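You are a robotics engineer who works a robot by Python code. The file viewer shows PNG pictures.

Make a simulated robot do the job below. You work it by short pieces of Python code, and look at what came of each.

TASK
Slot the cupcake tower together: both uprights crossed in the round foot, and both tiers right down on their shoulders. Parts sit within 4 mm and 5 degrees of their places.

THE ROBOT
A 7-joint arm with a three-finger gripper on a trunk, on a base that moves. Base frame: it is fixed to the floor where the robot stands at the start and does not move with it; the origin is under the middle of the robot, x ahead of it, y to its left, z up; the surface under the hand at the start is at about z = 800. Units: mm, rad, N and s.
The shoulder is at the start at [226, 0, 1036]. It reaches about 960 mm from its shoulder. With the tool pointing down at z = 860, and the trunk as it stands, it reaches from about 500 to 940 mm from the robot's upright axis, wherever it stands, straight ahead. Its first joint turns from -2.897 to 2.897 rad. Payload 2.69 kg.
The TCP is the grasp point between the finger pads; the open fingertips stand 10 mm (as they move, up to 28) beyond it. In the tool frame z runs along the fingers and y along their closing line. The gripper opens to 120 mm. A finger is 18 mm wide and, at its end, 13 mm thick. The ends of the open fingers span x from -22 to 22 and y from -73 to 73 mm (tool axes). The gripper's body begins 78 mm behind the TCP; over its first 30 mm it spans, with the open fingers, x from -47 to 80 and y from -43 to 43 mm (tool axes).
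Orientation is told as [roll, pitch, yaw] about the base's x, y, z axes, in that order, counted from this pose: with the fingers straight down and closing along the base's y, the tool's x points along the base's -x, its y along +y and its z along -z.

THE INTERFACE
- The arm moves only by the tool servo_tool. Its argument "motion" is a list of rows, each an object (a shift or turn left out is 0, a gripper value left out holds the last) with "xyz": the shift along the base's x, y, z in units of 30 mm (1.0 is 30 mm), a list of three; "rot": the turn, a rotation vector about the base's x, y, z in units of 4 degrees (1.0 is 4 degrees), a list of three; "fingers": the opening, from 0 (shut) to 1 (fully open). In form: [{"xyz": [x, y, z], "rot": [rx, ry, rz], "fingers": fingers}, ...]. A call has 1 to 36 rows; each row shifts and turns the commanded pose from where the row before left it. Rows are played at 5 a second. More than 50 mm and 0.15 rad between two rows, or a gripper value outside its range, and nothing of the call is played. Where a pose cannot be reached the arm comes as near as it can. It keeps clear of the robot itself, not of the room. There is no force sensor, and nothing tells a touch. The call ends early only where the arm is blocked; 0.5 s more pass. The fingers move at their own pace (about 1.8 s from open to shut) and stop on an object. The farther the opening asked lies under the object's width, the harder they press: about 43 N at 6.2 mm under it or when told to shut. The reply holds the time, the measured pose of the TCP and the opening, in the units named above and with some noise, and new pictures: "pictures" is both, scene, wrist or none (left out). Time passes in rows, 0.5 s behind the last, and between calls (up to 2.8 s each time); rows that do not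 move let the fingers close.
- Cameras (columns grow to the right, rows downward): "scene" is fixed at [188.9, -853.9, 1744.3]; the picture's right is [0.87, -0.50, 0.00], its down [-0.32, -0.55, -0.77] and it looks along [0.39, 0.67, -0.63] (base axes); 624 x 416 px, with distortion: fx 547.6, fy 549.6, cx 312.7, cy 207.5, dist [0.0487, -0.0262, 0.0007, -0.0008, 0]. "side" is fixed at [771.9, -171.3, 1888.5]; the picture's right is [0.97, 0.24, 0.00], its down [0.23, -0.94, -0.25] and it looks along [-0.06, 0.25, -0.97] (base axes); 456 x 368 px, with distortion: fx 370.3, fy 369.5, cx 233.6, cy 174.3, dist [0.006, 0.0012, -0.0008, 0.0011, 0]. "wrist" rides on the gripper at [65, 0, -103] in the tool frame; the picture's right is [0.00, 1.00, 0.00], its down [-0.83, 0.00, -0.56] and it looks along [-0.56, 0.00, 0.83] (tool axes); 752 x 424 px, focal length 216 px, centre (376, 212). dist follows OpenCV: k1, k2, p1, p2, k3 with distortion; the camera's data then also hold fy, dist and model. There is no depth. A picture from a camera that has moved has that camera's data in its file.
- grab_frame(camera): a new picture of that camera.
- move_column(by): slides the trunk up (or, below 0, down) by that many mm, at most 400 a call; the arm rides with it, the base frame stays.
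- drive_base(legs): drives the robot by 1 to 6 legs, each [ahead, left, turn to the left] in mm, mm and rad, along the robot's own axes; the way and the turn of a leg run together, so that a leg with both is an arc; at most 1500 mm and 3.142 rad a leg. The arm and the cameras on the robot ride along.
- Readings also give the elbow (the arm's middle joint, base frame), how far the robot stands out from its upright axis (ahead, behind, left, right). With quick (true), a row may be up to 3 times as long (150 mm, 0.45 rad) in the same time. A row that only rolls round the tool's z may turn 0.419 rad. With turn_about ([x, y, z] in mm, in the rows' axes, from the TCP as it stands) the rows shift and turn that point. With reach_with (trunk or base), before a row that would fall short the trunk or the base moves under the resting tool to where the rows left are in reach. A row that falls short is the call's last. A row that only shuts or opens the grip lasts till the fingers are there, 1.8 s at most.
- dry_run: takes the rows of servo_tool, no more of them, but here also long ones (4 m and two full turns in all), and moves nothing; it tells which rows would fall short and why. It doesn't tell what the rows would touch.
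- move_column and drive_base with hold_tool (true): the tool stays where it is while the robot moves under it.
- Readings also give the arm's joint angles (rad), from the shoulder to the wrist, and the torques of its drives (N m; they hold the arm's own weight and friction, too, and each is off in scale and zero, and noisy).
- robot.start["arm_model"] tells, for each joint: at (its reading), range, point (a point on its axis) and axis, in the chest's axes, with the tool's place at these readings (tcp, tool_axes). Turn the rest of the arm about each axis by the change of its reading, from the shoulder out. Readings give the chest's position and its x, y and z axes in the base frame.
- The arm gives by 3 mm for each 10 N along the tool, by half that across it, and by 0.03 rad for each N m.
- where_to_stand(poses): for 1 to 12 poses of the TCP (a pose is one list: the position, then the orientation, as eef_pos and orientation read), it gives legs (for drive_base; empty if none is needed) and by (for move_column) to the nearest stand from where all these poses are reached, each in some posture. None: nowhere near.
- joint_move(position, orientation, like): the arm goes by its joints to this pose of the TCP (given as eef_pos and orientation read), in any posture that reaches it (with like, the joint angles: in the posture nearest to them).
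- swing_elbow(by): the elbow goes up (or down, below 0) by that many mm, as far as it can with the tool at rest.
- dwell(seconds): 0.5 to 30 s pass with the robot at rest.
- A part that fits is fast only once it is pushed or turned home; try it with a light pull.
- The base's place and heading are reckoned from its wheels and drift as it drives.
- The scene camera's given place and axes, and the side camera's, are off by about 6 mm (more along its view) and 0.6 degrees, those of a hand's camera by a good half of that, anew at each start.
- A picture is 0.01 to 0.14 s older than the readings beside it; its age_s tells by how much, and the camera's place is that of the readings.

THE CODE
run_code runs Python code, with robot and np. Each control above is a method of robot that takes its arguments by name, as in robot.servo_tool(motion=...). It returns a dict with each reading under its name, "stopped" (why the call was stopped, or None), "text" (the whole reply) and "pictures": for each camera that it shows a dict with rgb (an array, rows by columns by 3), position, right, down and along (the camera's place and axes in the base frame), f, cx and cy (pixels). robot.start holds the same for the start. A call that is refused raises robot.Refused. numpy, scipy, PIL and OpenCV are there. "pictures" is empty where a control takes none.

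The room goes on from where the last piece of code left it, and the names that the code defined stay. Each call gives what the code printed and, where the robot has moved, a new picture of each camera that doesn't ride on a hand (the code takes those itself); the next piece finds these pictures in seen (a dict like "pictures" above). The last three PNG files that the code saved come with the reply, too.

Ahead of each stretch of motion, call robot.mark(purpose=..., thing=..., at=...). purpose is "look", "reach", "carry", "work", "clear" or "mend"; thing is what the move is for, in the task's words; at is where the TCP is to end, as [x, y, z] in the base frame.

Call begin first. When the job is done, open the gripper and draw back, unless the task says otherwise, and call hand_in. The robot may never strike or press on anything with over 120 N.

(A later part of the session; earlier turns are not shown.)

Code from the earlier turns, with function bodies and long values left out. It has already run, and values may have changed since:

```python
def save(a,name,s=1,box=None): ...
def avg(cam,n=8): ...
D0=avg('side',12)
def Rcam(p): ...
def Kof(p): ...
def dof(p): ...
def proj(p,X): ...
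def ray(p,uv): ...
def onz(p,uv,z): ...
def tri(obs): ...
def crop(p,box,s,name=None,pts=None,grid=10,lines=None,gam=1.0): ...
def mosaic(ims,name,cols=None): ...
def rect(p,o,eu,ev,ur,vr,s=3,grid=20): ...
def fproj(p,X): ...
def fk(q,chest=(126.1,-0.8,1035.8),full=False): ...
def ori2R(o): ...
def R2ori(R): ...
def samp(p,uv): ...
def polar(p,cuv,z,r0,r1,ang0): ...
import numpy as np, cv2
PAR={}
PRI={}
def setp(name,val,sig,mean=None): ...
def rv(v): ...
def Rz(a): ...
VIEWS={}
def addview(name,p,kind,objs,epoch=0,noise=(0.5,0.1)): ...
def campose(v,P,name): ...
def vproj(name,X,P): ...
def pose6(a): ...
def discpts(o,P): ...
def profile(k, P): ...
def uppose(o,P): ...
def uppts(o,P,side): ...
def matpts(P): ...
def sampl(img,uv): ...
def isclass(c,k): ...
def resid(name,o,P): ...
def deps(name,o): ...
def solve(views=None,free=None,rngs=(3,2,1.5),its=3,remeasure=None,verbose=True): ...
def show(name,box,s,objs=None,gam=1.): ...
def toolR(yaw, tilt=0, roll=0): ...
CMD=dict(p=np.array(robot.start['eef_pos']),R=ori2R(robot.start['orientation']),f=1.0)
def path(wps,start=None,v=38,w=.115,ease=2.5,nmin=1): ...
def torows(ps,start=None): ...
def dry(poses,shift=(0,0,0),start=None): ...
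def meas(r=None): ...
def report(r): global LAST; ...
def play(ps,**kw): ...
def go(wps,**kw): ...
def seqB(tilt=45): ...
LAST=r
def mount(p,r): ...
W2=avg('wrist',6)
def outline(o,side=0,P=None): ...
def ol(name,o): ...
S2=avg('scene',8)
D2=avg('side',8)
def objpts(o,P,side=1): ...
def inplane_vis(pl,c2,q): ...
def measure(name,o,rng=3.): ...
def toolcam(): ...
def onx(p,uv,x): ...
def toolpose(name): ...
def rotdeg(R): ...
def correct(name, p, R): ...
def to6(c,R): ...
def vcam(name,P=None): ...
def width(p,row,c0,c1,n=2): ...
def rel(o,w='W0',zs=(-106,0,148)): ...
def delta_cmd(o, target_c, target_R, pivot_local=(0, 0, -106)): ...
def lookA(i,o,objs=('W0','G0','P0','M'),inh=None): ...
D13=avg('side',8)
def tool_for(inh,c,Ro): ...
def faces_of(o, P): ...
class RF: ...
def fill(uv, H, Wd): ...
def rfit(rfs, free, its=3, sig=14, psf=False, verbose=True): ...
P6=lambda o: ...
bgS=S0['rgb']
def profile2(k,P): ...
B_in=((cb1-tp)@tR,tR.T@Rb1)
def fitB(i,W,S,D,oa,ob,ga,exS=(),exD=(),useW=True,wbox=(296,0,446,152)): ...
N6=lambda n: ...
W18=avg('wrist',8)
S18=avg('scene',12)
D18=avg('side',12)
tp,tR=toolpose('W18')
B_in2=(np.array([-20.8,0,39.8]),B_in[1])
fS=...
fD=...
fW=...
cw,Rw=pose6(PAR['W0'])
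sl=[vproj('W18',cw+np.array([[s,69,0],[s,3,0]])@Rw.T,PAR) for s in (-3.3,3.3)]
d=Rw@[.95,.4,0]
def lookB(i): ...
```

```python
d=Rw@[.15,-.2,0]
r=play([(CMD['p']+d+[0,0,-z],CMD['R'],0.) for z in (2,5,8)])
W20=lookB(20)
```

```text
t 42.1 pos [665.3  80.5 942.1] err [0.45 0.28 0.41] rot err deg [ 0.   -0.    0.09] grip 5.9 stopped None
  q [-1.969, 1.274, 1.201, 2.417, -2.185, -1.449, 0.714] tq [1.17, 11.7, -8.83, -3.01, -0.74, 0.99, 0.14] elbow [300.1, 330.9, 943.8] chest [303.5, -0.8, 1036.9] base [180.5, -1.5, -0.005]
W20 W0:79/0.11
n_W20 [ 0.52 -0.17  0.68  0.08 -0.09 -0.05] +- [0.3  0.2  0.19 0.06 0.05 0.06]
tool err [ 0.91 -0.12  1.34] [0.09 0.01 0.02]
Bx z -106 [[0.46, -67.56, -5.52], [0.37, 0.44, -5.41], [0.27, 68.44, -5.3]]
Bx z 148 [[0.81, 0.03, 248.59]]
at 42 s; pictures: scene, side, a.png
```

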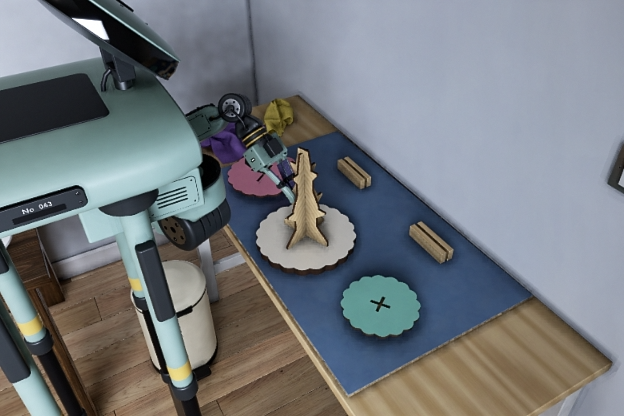

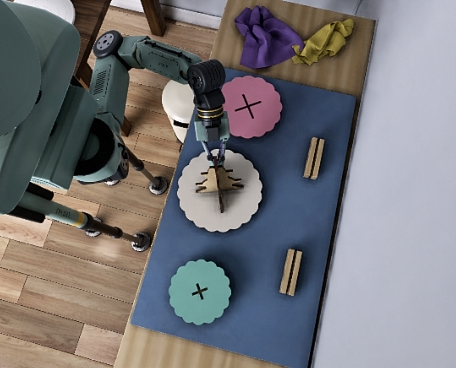

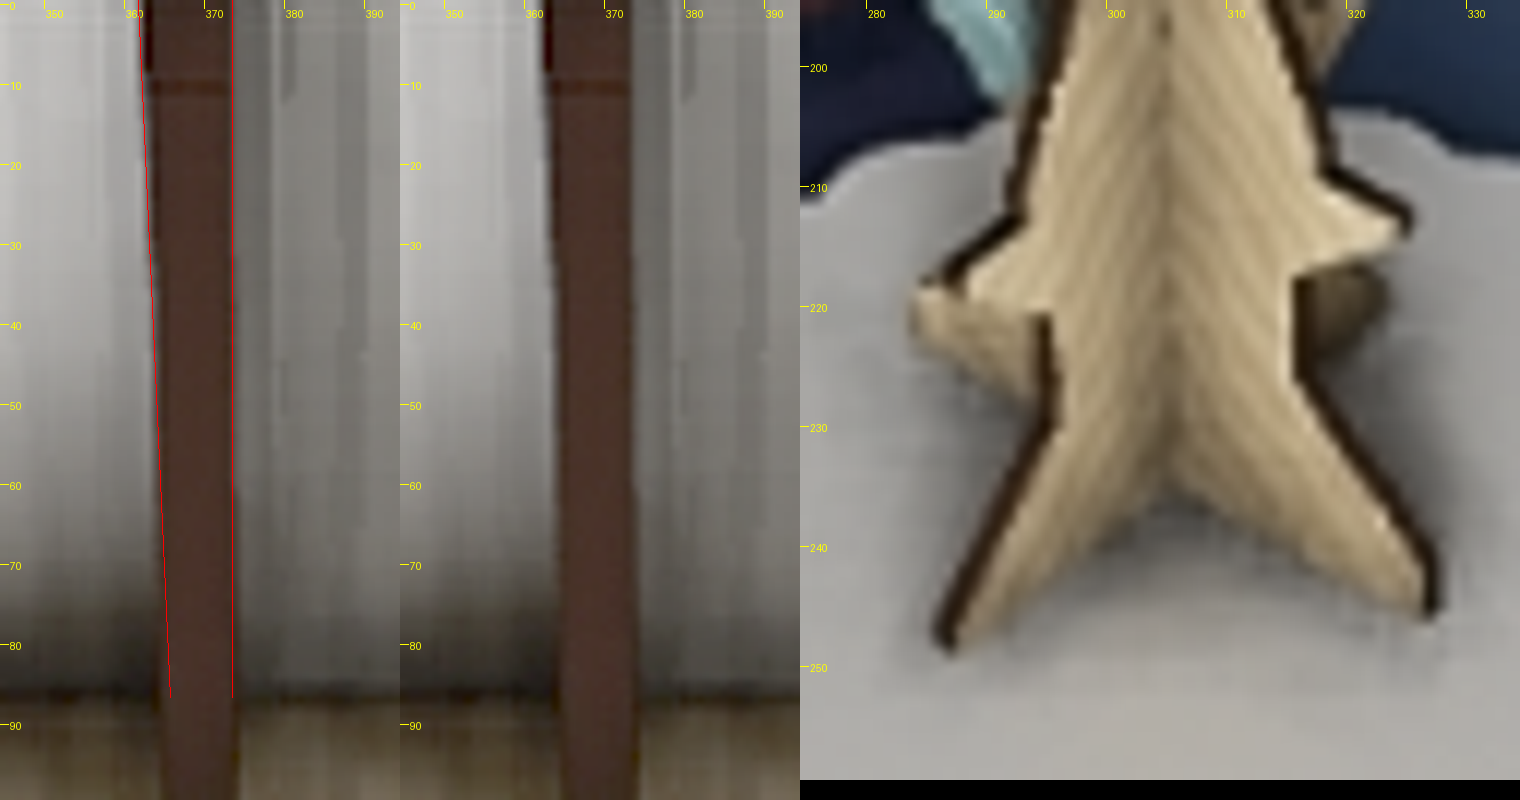

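```python
pB=CMD['p'].copy()+Rw@[-.3,0,0]
r=play([(pB+Rw@[0,v_,0]+[0,0,-z],CMD['R'],0.) for v_,z in ((0,3),(0,6.5),(-.7,9),(-1.3,11))])
W21=lookB(21)
```

```text
t 43.1 pos [663.9  80.4 935.5] err [-1.11  1.5   4.81] rot err deg [-0.09 -0.08  0.13] grip 5.9 stopped None
  q [-1.977, 1.258, 1.222, 2.421, -2.166, -1.449, 0.721] tq [1.86, 11.45, -4.53, -1.98, 1.15, -0.76, 0.16] elbow [296.5, 328.4, 936.5] chest [302.5, -1.5, 1037.5] base [180.5, -1.5, -0.005]
W21 W0:82/0.09
n_W21 [ 0.19 -0.55  0.74  0.08 -0.01 -0.05] +- [0.27 0.18 0.17 0.06 0.05 0.05]
tool err [0.11 1.08 5.61] [-0.05 -0.03  0.05]
Bx z -106 [[-0.14, -67.77, -11.97], [-0.27, 0.23, -12.03], [-0.41, 68.23, -12.1]]
Bx z 148 [[0.21, 0.48, 241.97]]
at 43 s; pictures: scene, side, a.png
```

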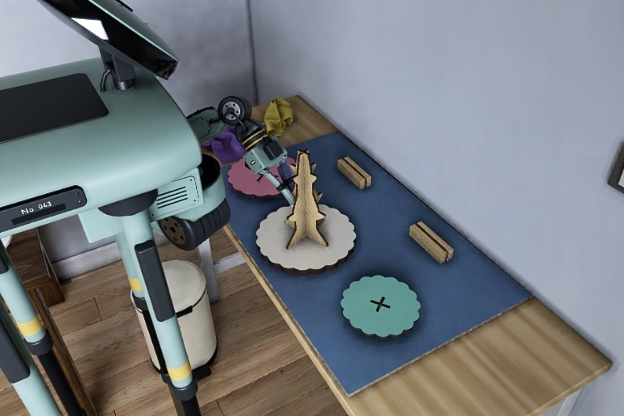

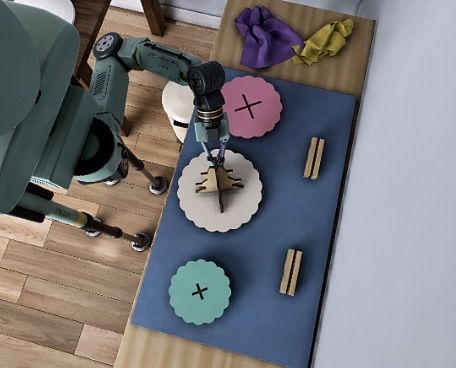

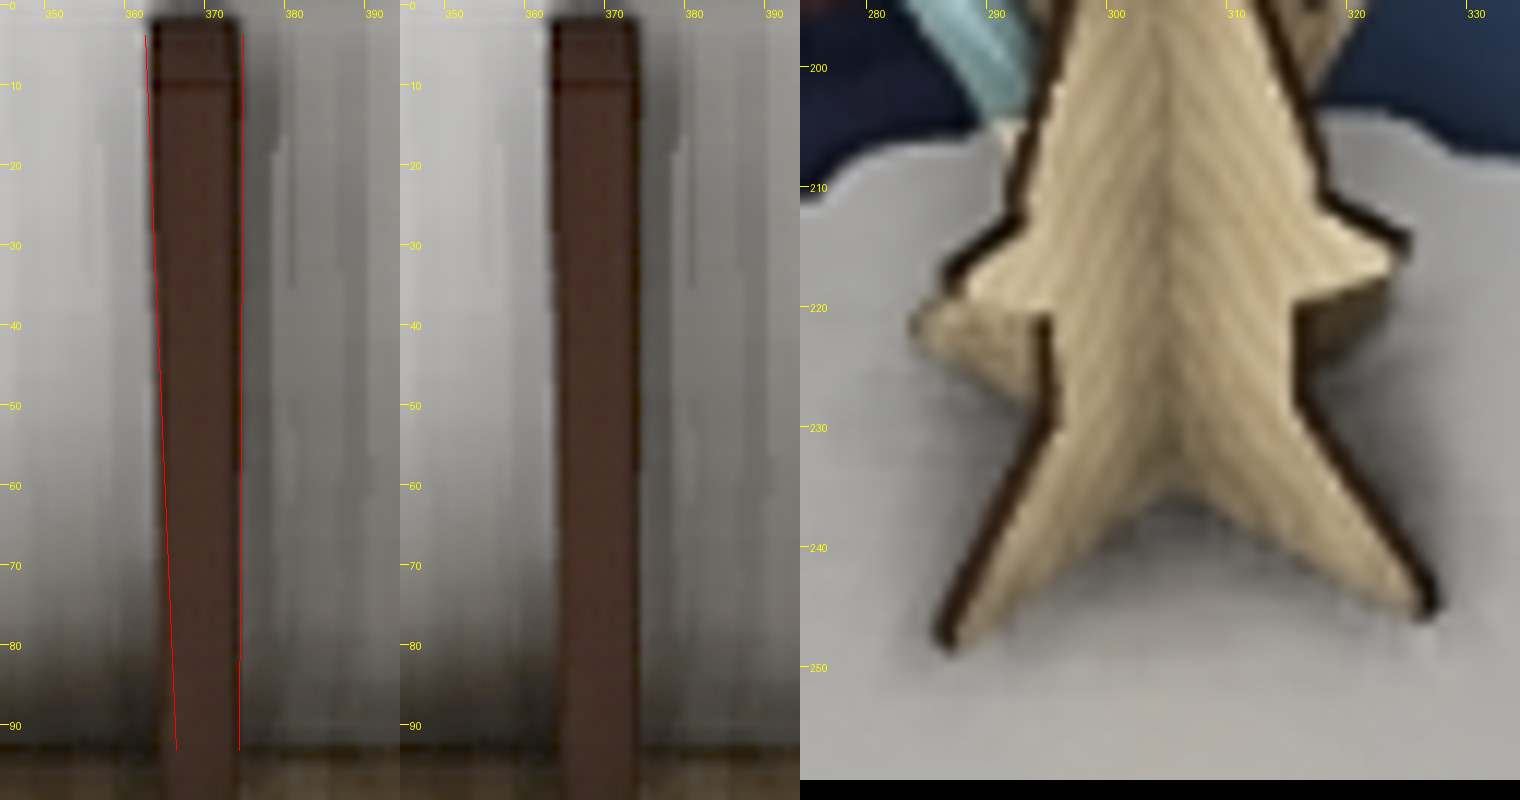

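```python
tp,tR=toolpose('W16'); q=vcam('D16')
ims=[rect(q,tp+tR[:,0]*x,tR[:,1],-tR[:,2],(-70,70),(-40,190),4,10) for x in (0,-22)]
addview('D2',D2,'side',[]); addview('S2',S2,'scene',[]); addview('D13',D13,'side',[])
tp,tR=toolpose('W13'); ims.append(rect(vcam('D13'),tp+tR[:,0]*-10,tR[:,1],-tR[:,2],(-70,70),(-40,190),4,10))
mosaic(ims,'a.png')
mosaic([crop(W2,(520,220,752,400),4,grid=20),crop(D0,(0,0,150,130),5,grid=20)],'b.png')
# table's front edge
q=vcam('D0'); print([onz(q,[uv],808)[0] for uv in ((113,366),(132,308))])
mosaic([rect(vcam('D0'),(0,0,809),(1,0,0),(0,1,0),(490,600),(-420,-250),4,10),rect(vcam('W5'),(0,0,809),(1,0,0),(0,1,0),(490,600),(230,400),4,10),rect(vcam('W0'),(0,0,809),(1,0,0),(0,1,0),(490,600),(230,400),4,10)],'c.png')
```

```text
[array([ 523.87, -489.42,  808.  ]), array([ 528.26, -338.84,  808.  ])]
at 43 s; pictures: a.png, b.png, c.png
```

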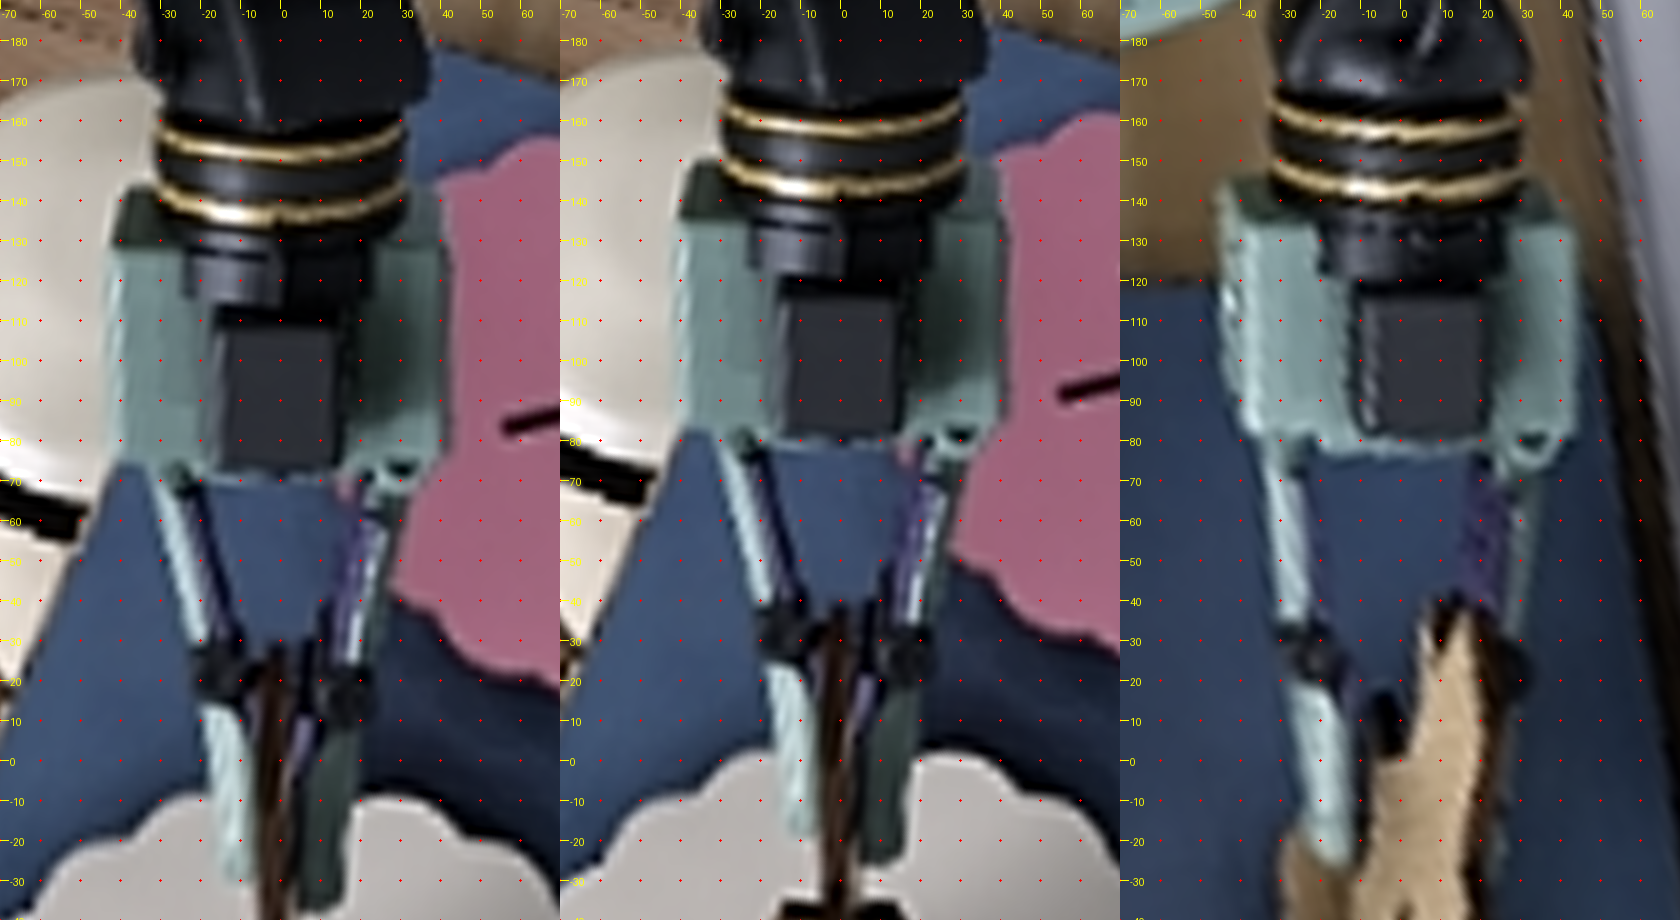

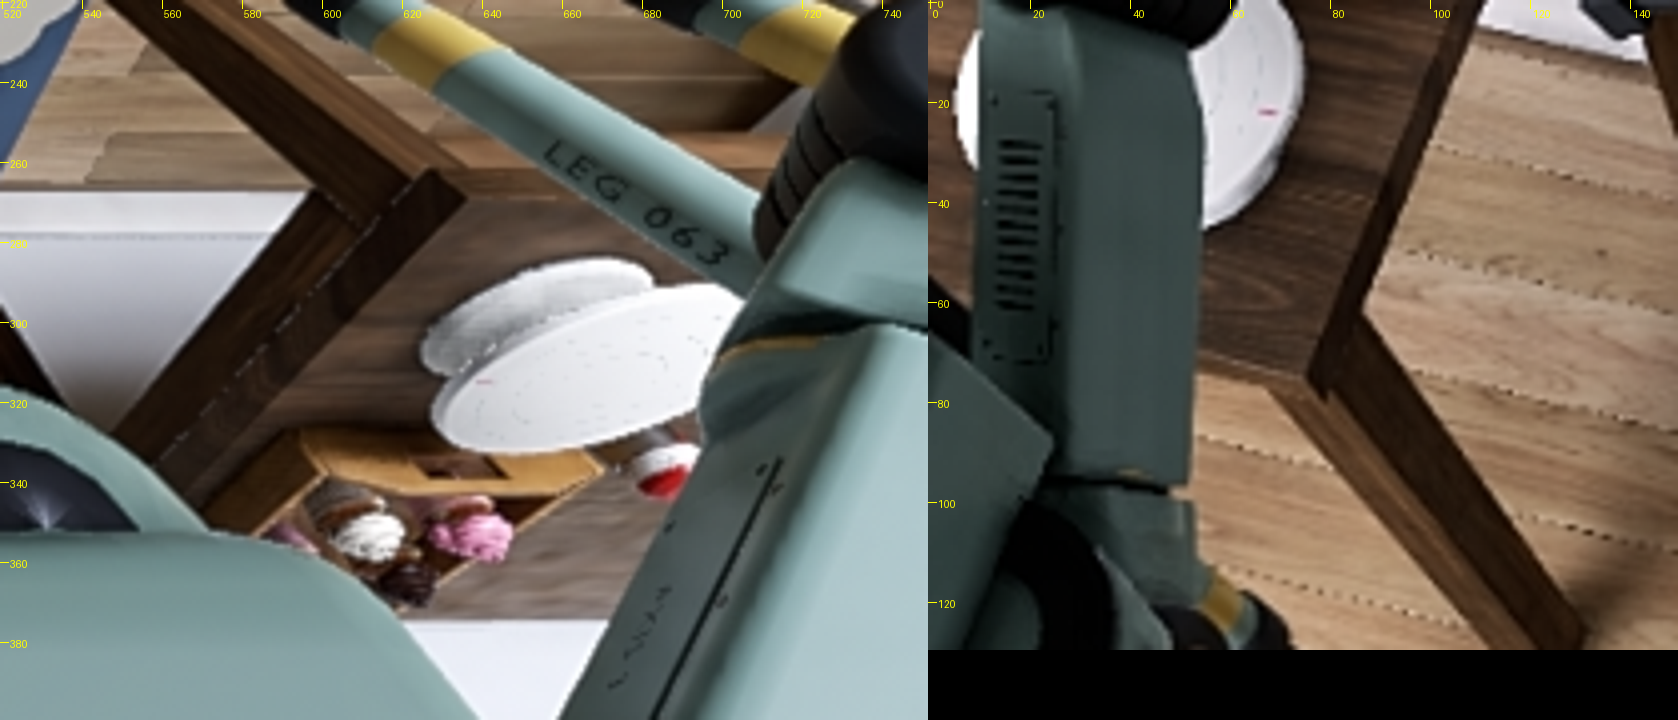

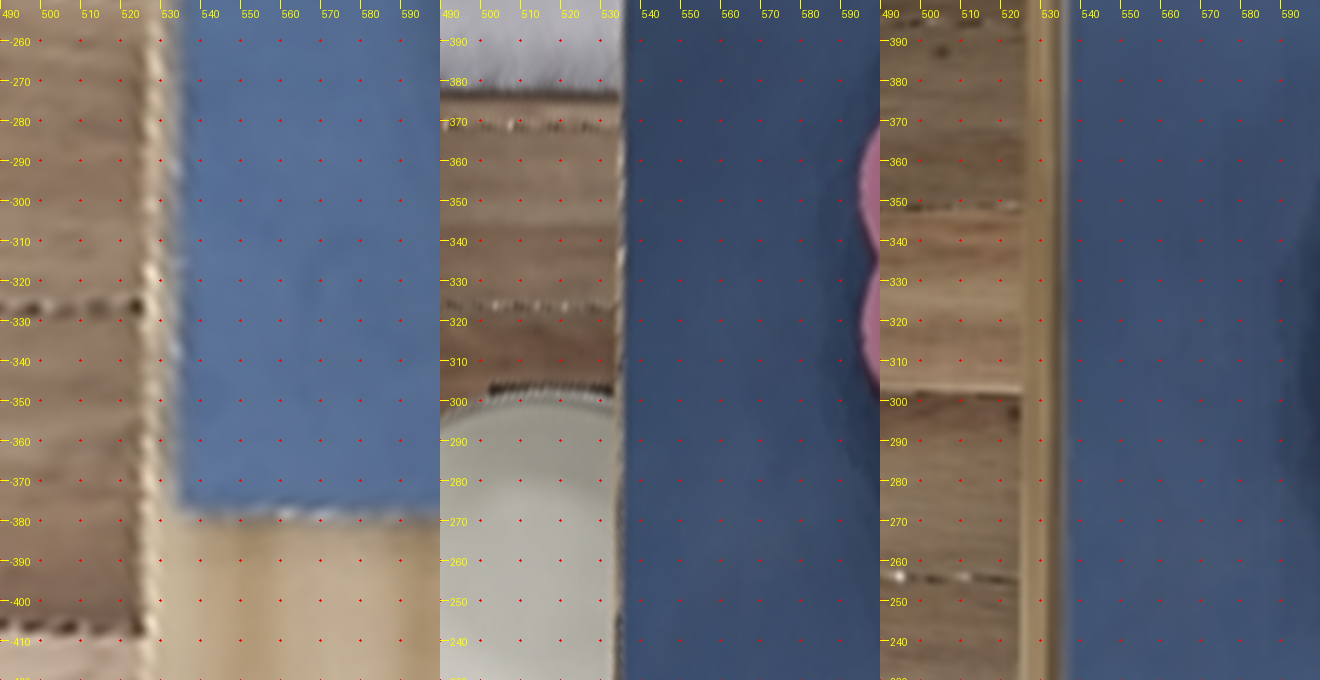

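```python
print('cake stand',tri([(vcam('D0'),(68,21.8)),(vcam('W2'),(641,314.8))]),'table corner',tri([(vcam('D0'),(75.5,74.8)),(vcam('W2'),(636.3,269))]))
def az(a): return np.array([np.cos(np.radians(a)),np.sin(np.radians(a)),0])
cP=PAR['P0'][:3]-[0,0,3]; cG=PAR['G0'][:3]-[0,0,3]; cT=np.array([680,39.4,0])
ret=CMD['p']+[0,0,5]-CMD['R'][:,2]*70
def tierseq(roll,agP=1,agG=1):
    up=lambda z:np.array([0,0,z]); s=[]
    gP=cP-az(agP)*107; RP=toolR(agP,85,roll); ap=agP-15; Rp=toolR(ap,90,roll); tP=cT-az(ap)*107
    s+=[(gP-az(agP)*60+up(8),RP),(gP,RP),(gP+up(240),toolR(agP-3,90,roll)),(tP+up(1100),Rp),(tP+up(927),Rp),(tP+up(927)-az(ap)*55,Rp)]
    gG=cG-az(agG)*89; RG=toolR(agG,82,roll); ap=agG-15; Rp=toolR(ap,90,roll); tG=cT-az(ap)*89
    s2=[(gG-az(agG)*60+up(10),RG),(gG,RG),(gG+up(240),toolR(agG-3,90,roll)),(tG+up(1100),Rp),(tG+up(1026),Rp),(tG+up(1026)-az(ap)*70,Rp)]
    return s+s2
for sh in [(-280,0,0),(-280,-100,0),(-330,-100,0),(-280,-180,0),(-220,-180,0),(-380,-50,0)]:
    for roll in (90,-90):
        print(sh,roll,end=' '); dry([(ret+sh,CMD['R'])]+tierseq(roll),np.array(sh))
```

```text
cake stand (array([ 42.81, 476.32, 812.86]), [array([-0.28,  0.22]), array([-0.36,  0.2 ])]) table corner (array([ 99.2 , 322.25, 752.96]), [array([-0.18,  0.17]), array([-0.26,  0.17])])
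(-280, 0, 0) 90 would fall short: row 5, 6, 7, 8, 9, 10, 11, 12, 13 (row 5: joint 4 at its end (1 is at the shoulder); short by 22.0 mm and 0.017 rad; the last pose is in reach with the trunk moved by -200.0 mm; with reach_with the robot looks for a place from which the rows are in reach)
(-280, 0, 0) -90 would fall short: row 5, 6, 7, 8, 9, 10, 11, 12, 13 (row 5: joint 4 at its end (1 is at the shoulder); short by 24.0 mm and 0.017 rad; the last pose is in reach with the trunk moved by -200.0 mm; with reach_with the robot looks for a place from which the rows are in reach)
(-280, -100, 0) 90 would fall short: row 8, 9, 10, 11 (row 8: joint 4 at its end (1 is at the shoulder); short by 289.0 mm and 0.244 rad; another posture of the arm reaches the last pose; with reach_with the robot looks for a place from which the rows are in reach)
(-280, -100, 0) -90 would fall short: row 8, 9, 10, 11 (row 8: joint 4 at its end (1 is at the shoulder); short by 291.0 mm and 0.244 rad; another posture of the arm reaches the last pose; with reach_with the robot looks for a place from which the rows are in reach)
(-330, -100, 0) 90 would fall short: row 8 (row 8: joint 4 at its end (1 is at the shoulder); short by 207.0 mm and 0.192 rad; another posture of the arm reaches the last pose; with reach_with the robot looks for a place from which the rows are in reach)
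(-330, -100, 0) -90 would fall short: row 8 (row 8: joint 4 at its end (1 is at the shoulder); short by 207.0 mm and 0.192 rad; another posture of the arm reaches the last pose; with reach_with the robot looks for a place from which the rows are in reach)
(-280, -180, 0) 90 would fall short: row 8, 9, 10, 11 (row 8: joint 4 at its end (1 is at the shoulder); short by 207.0 mm and 0.192 rad; another posture of the arm reaches the last pose; with reach_with the robot looks for a place from which the rows are in reach)
(-280, -180, 0) -90 would fall short: row 8, 9, 10, 11 (row 8: the arm would meet the robot's body; short by 243.0 mm and 0.209 rad; another posture of the arm reaches the last pose; with reach_with the robot looks for a place from which the rows are in reach)
(-220, -180, 0) 90 would fall short: row 8, 9, 10, 11 (row 8: joint 4 at its end (1 is at the shoulder); short by 252.0 mm and 0.227 rad; another posture of the arm reaches the last pose; with reach_with the robot looks for a place from which the rows are in reach)
(-220, -180, 0) -90 would fall short: row 2, 3, 6, 7, 8, 9, 10, 11 (row 2: the arm would meet the robot's body; short by 172.0 mm and 1.012 rad; another posture of the arm reaches the last pose; with reach_with the robot looks for a place from which the rows are in reach)
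(-380, -50, 0) 90 every row is in reach
(-380, -50, 0) -90 every row is in reach
at 43 s; pictures: scene, side
```

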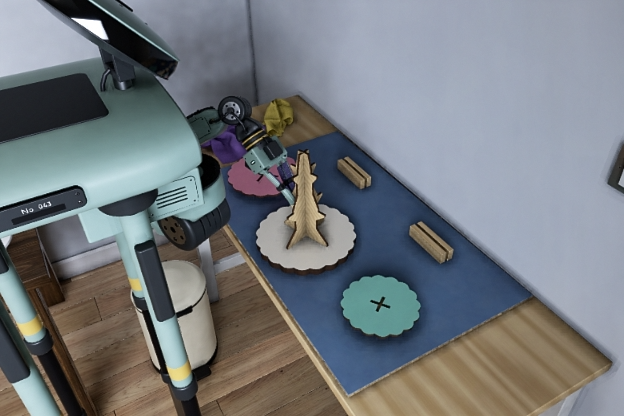

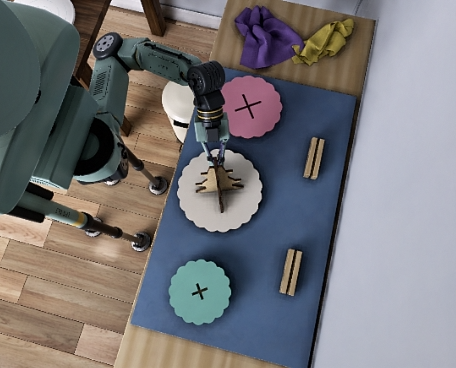

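```python
addview('S18',S18,'scene',['W2'])
mosaic([rect(vcam(n),(0,0,0),(1,0,0),(0,1,0),(-1300,500),(-900,700),.42,200) for n in ('D18','W15','W2','S18')],'a.png',2)
for sh in [(-380,-100,0),(-400,-100,0),(-360,-100,0),(-400,-150,0),(-430,-100,0),(-400,0,0)]:
    for roll in (90,-90):
        print(sh,roll,end=' '); dry([(ret+sh,CMD['R'])]+tierseq(roll),np.array(sh))
```

```text
(-380, -100, 0) 90 every row is in reach
(-380, -100, 0) -90 every row is in reach
(-400, -100, 0) 90 every row is in reach
(-400, -100, 0) -90 every row is in reach
(-360, -100, 0) 90 every row is in reach
(-360, -100, 0) -90 every row is in reach
(-400, -150, 0) 90 would fall short: row 11, 12, 13 (row 11: joint 1, 2 at its end (1 is at the shoulder); short by 22.0 mm and 0.017 rad; another posture of the arm reaches the last pose; with reach_with the robot looks for a place from which the rows are in reach)
(-400, -150, 0) -90 would fall short: row 11, 12, 13 (row 11: joint 1, 2 at its end (1 is at the shoulder); short by 24.0 mm and 0.017 rad; another posture of the arm reaches the last pose; with reach_with the robot looks for a place from which the rows are in reach)
(-430, -100, 0) 90 every row is in reach
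(-430, -100, 0) -90 every row is in reach
(-400, 0, 0) 90 every row is in reach
(-400, 0, 0) -90 every row is in reach
at 43 s; pictures: scene, side, a.png
```

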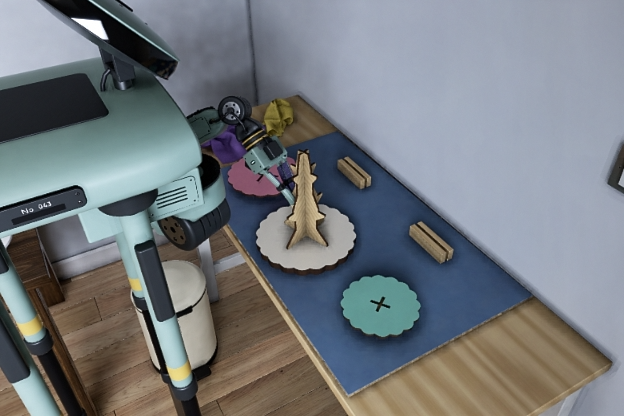

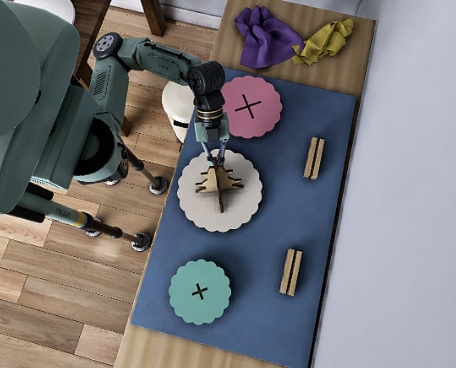

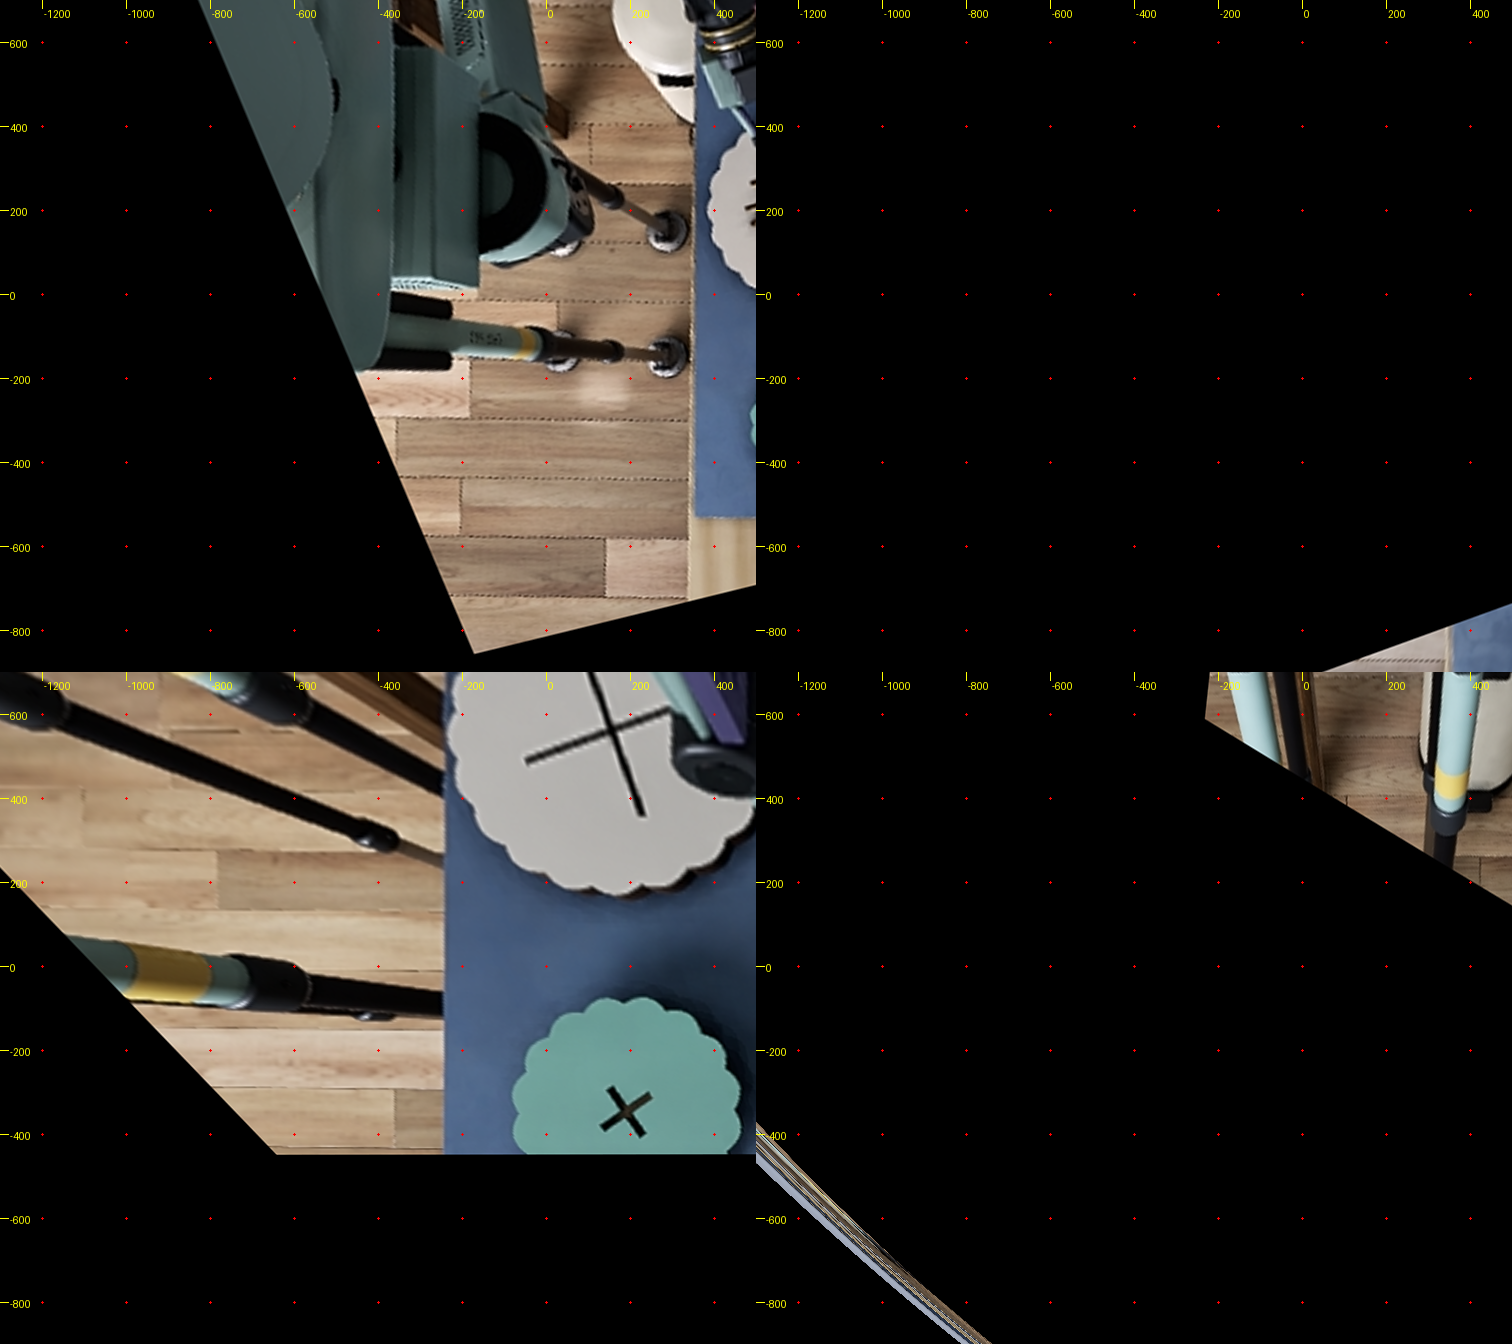

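```python
R=CMD['R'].copy(); pn=CMD['p']+Rw@[0,1.2,0]+[0,0,4.8]; ret=pn-R[:,2]*70
robot.mark(purpose='clear',thing='upright with the slot at the bottom',at=[float(x) for x in ret])
ps=[(pn,R,0.),(pn,R,0.05),(pn,R,.15),(pn,R,.22)]+path([(ret,R,.22)],start=dict(p=pn,R=R,f=.22),v=22,ease=2)
r=play(ps)
W22=avg('wrist',8)
save(W22['rgb'],'w.png',2)
```

```text
t 46.0 pos [647.3 127.5 984.3] err [-0.22  0.88 -0.56] rot err deg [-0.27 -0.1   0.09] grip 26.1 stopped None
  q [-2.007, 1.328, 1.082, 2.297, -2.33, -1.56, 0.785] tq [2.03, 12.28, -9.54, -3.52, -0.97, 0.82, 0.14] elbow [286.1, 332.5, 964.4] chest [304.1, -0.7, 1036.2] base [180.5, -1.5, -0.005]
at 46 s; pictures: scene, side, w.png
```

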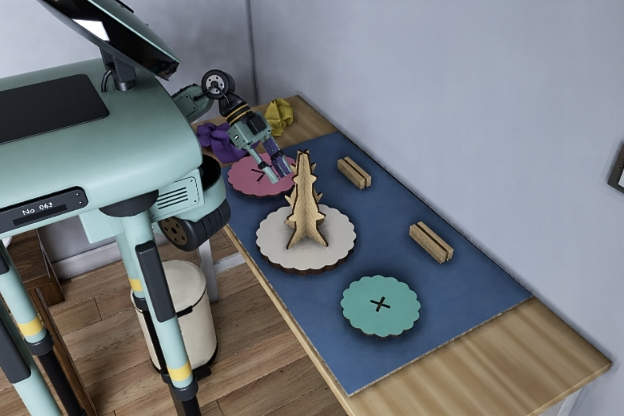

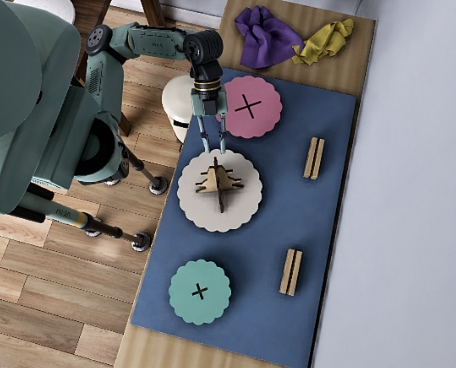

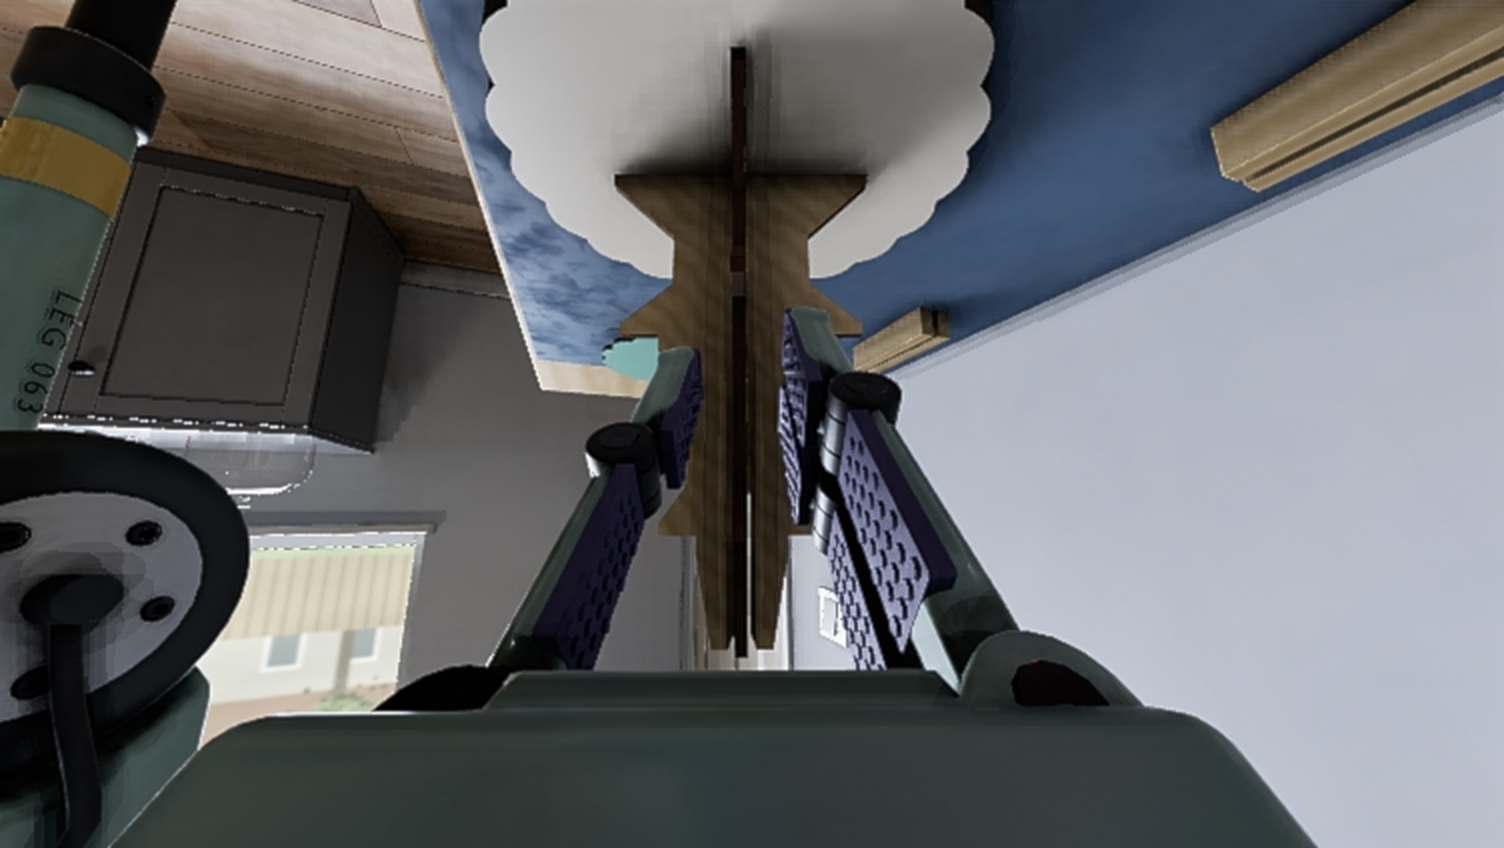

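```python
addview('W22',W22,'wrist',['W0']); VIEWS['W22']['excl']=[(300,15,440,200)]; PRI['n_W22'][1][:]=[1,1,1,.12,.12,.12]
solve(views=['W22'],free=['n_W22'],rngs=(4,2,1.5))
gP=cP-az(1)*107
robot.mark(purpose='reach',thing='lower (pink) tier',at=[float(x) for x in gP])
old=LAST
r=robot.drive_base(legs=[[-400,-60,0]]); print(r['text'])
LAST=r; p,R=meas(r); CMD.update(p=p,R=R)
W23=avg('wrist',6); S23=avg('scene',12); D23=avg('side',12); save(W23['rgb'],'w.png',2)
```

```text
W22 W0:93/0.11
n_W22 [ 0.96 -0.17  0.22  0.07 -0.09  0.05] +- [0.38 0.22 0.27 0.07 0.05 0.06]
t: 48.7
eef_pos: [241.8, 66.3, 984.2]
orientation: [0.005, -0.793, -1.225]
grip_width: 26.1
joint angles: [-2.007, 1.328, 1.08, 2.297, -2.33, -1.562, 0.784]
joint torques: [1.75, 13.41, -9.24, -3.21, -0.89, 0.92, 0.14]
elbow: [-122.8, 271.3, 965.5]
trunk travel left (down, up): [-613.0, 1.0]
robot x, y, heading: [-226.0, -60.3, 0.002]
stands out: [507.0, 306.0, 398.0, 306.0]
chest position: [-102.9, -61.8, 1036.4]
chest axes: [[1.0, -0.0024, 0.0003], [0.0024, 1.0, 0.0001], [-0.0003, -0.0001, 1.0]]
at 49 s; pictures: scene, side, w.png
```

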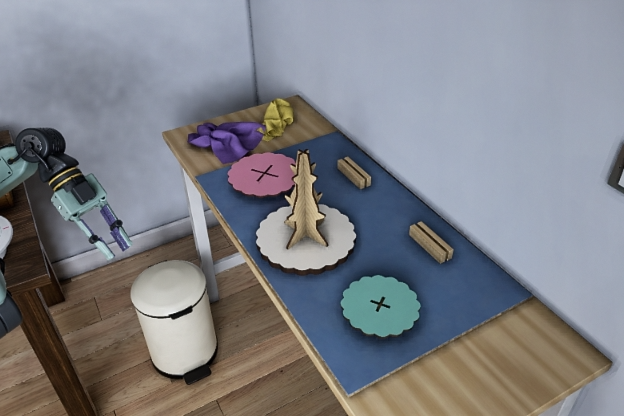

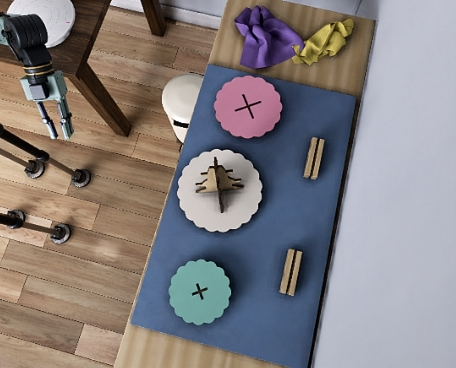

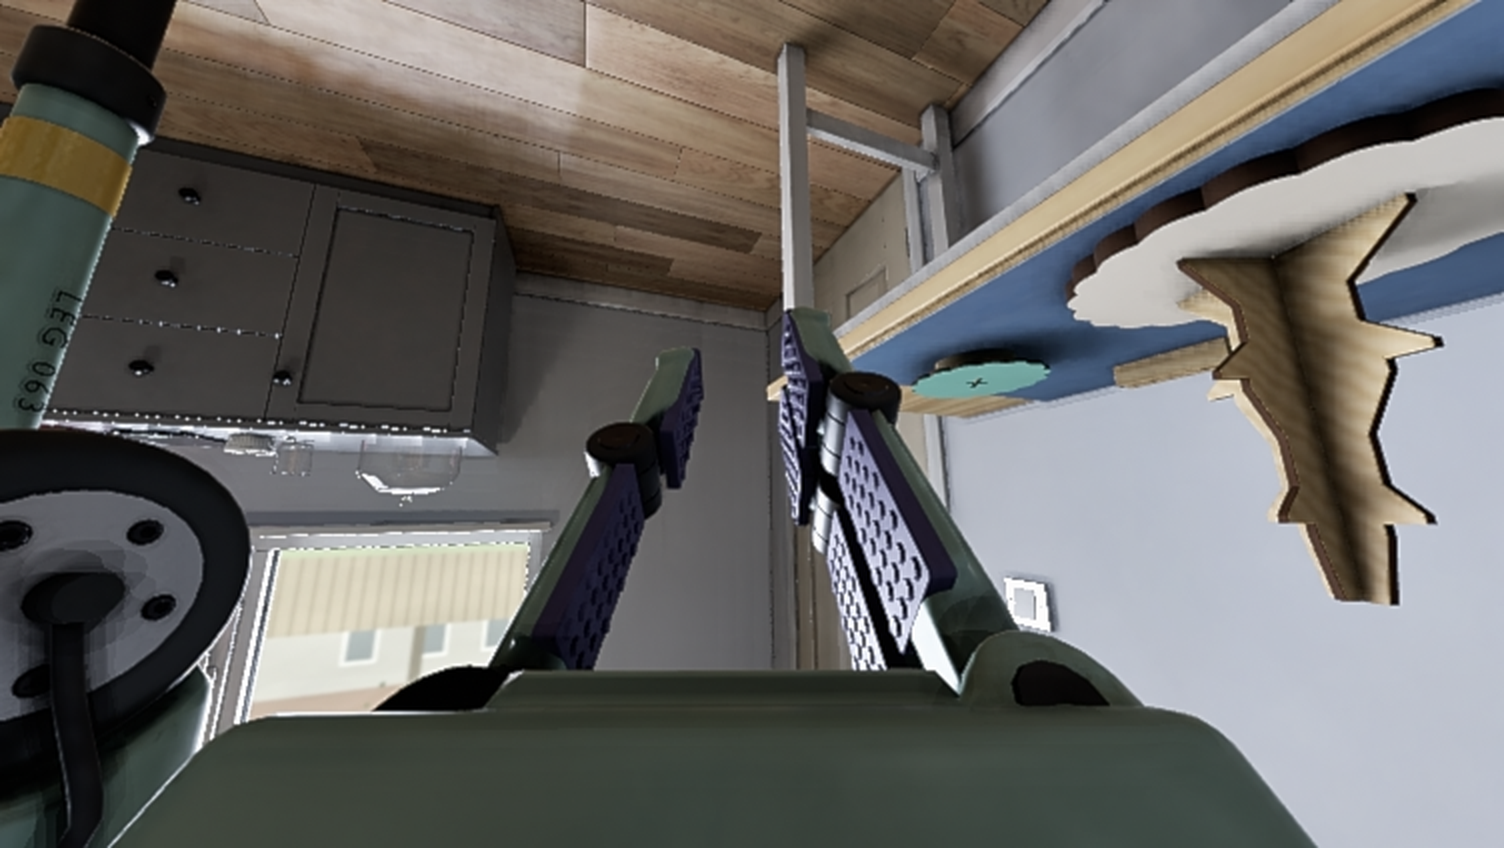

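```python
setp('ep2',np.zeros(6),[6,6,1,.05,.05,.5])
addview('W23',W23,'wrist',['W0','G0'],epoch=2,noise=(.6,.1)); VIEWS['W23']['excl']=[(585,92,725,320,'W')]
addview('S23',S23,'scene',['W3']); addview('D23',D23,'side',['W3']); setp('W3',PAR['W0'],[2,2,.1,1,.02,.02])
VIEWS['S23']['excl']=[(280,190,332,252)]; VIEWS['D23']['excl']=[(190,155,246,216)]
solve(views=['S23','D23'],free=['W3'],rngs=(2,1.5))
solve(views=['W23'],free=['ep2','n_W23'],rngs=(7,5,3,2,1.5))
setp('A10',[679.6,39.3,923.2,19.8,0,0],[2,2,.5,.5,.3,.1]); setp('B4',[679.8,39.4,923.2,109.85,0,0],[2,2,.5,.5,.2,.2])
mosaic([show('W23',(440,40,752,320),4,gam=.8),crop(W23,(445,160,540,210),10,gam=.6)],'a.png',1)
```

```text
S23 W3:179/0.10
D23 W3:207/0.11
W3 [680.02  39.42 829.04  19.88   0.    -0.01] +- [0.11 0.12 0.09 0.12 0.02 0.02]
W23 W0:107/0.10 G0:106/0.22
ep2 [ 6.44  2.71  0.11  0.02 -0.    0.06] +- [0.87 1.06 0.71 0.05 0.05 0.14]
n_W23 [ 0.06  0.03  0.04  0.08 -0.02  0.01] +- [0.6  0.6  0.54 0.06 0.06 0.1 ]
at 49 s; pictures: a.png
```

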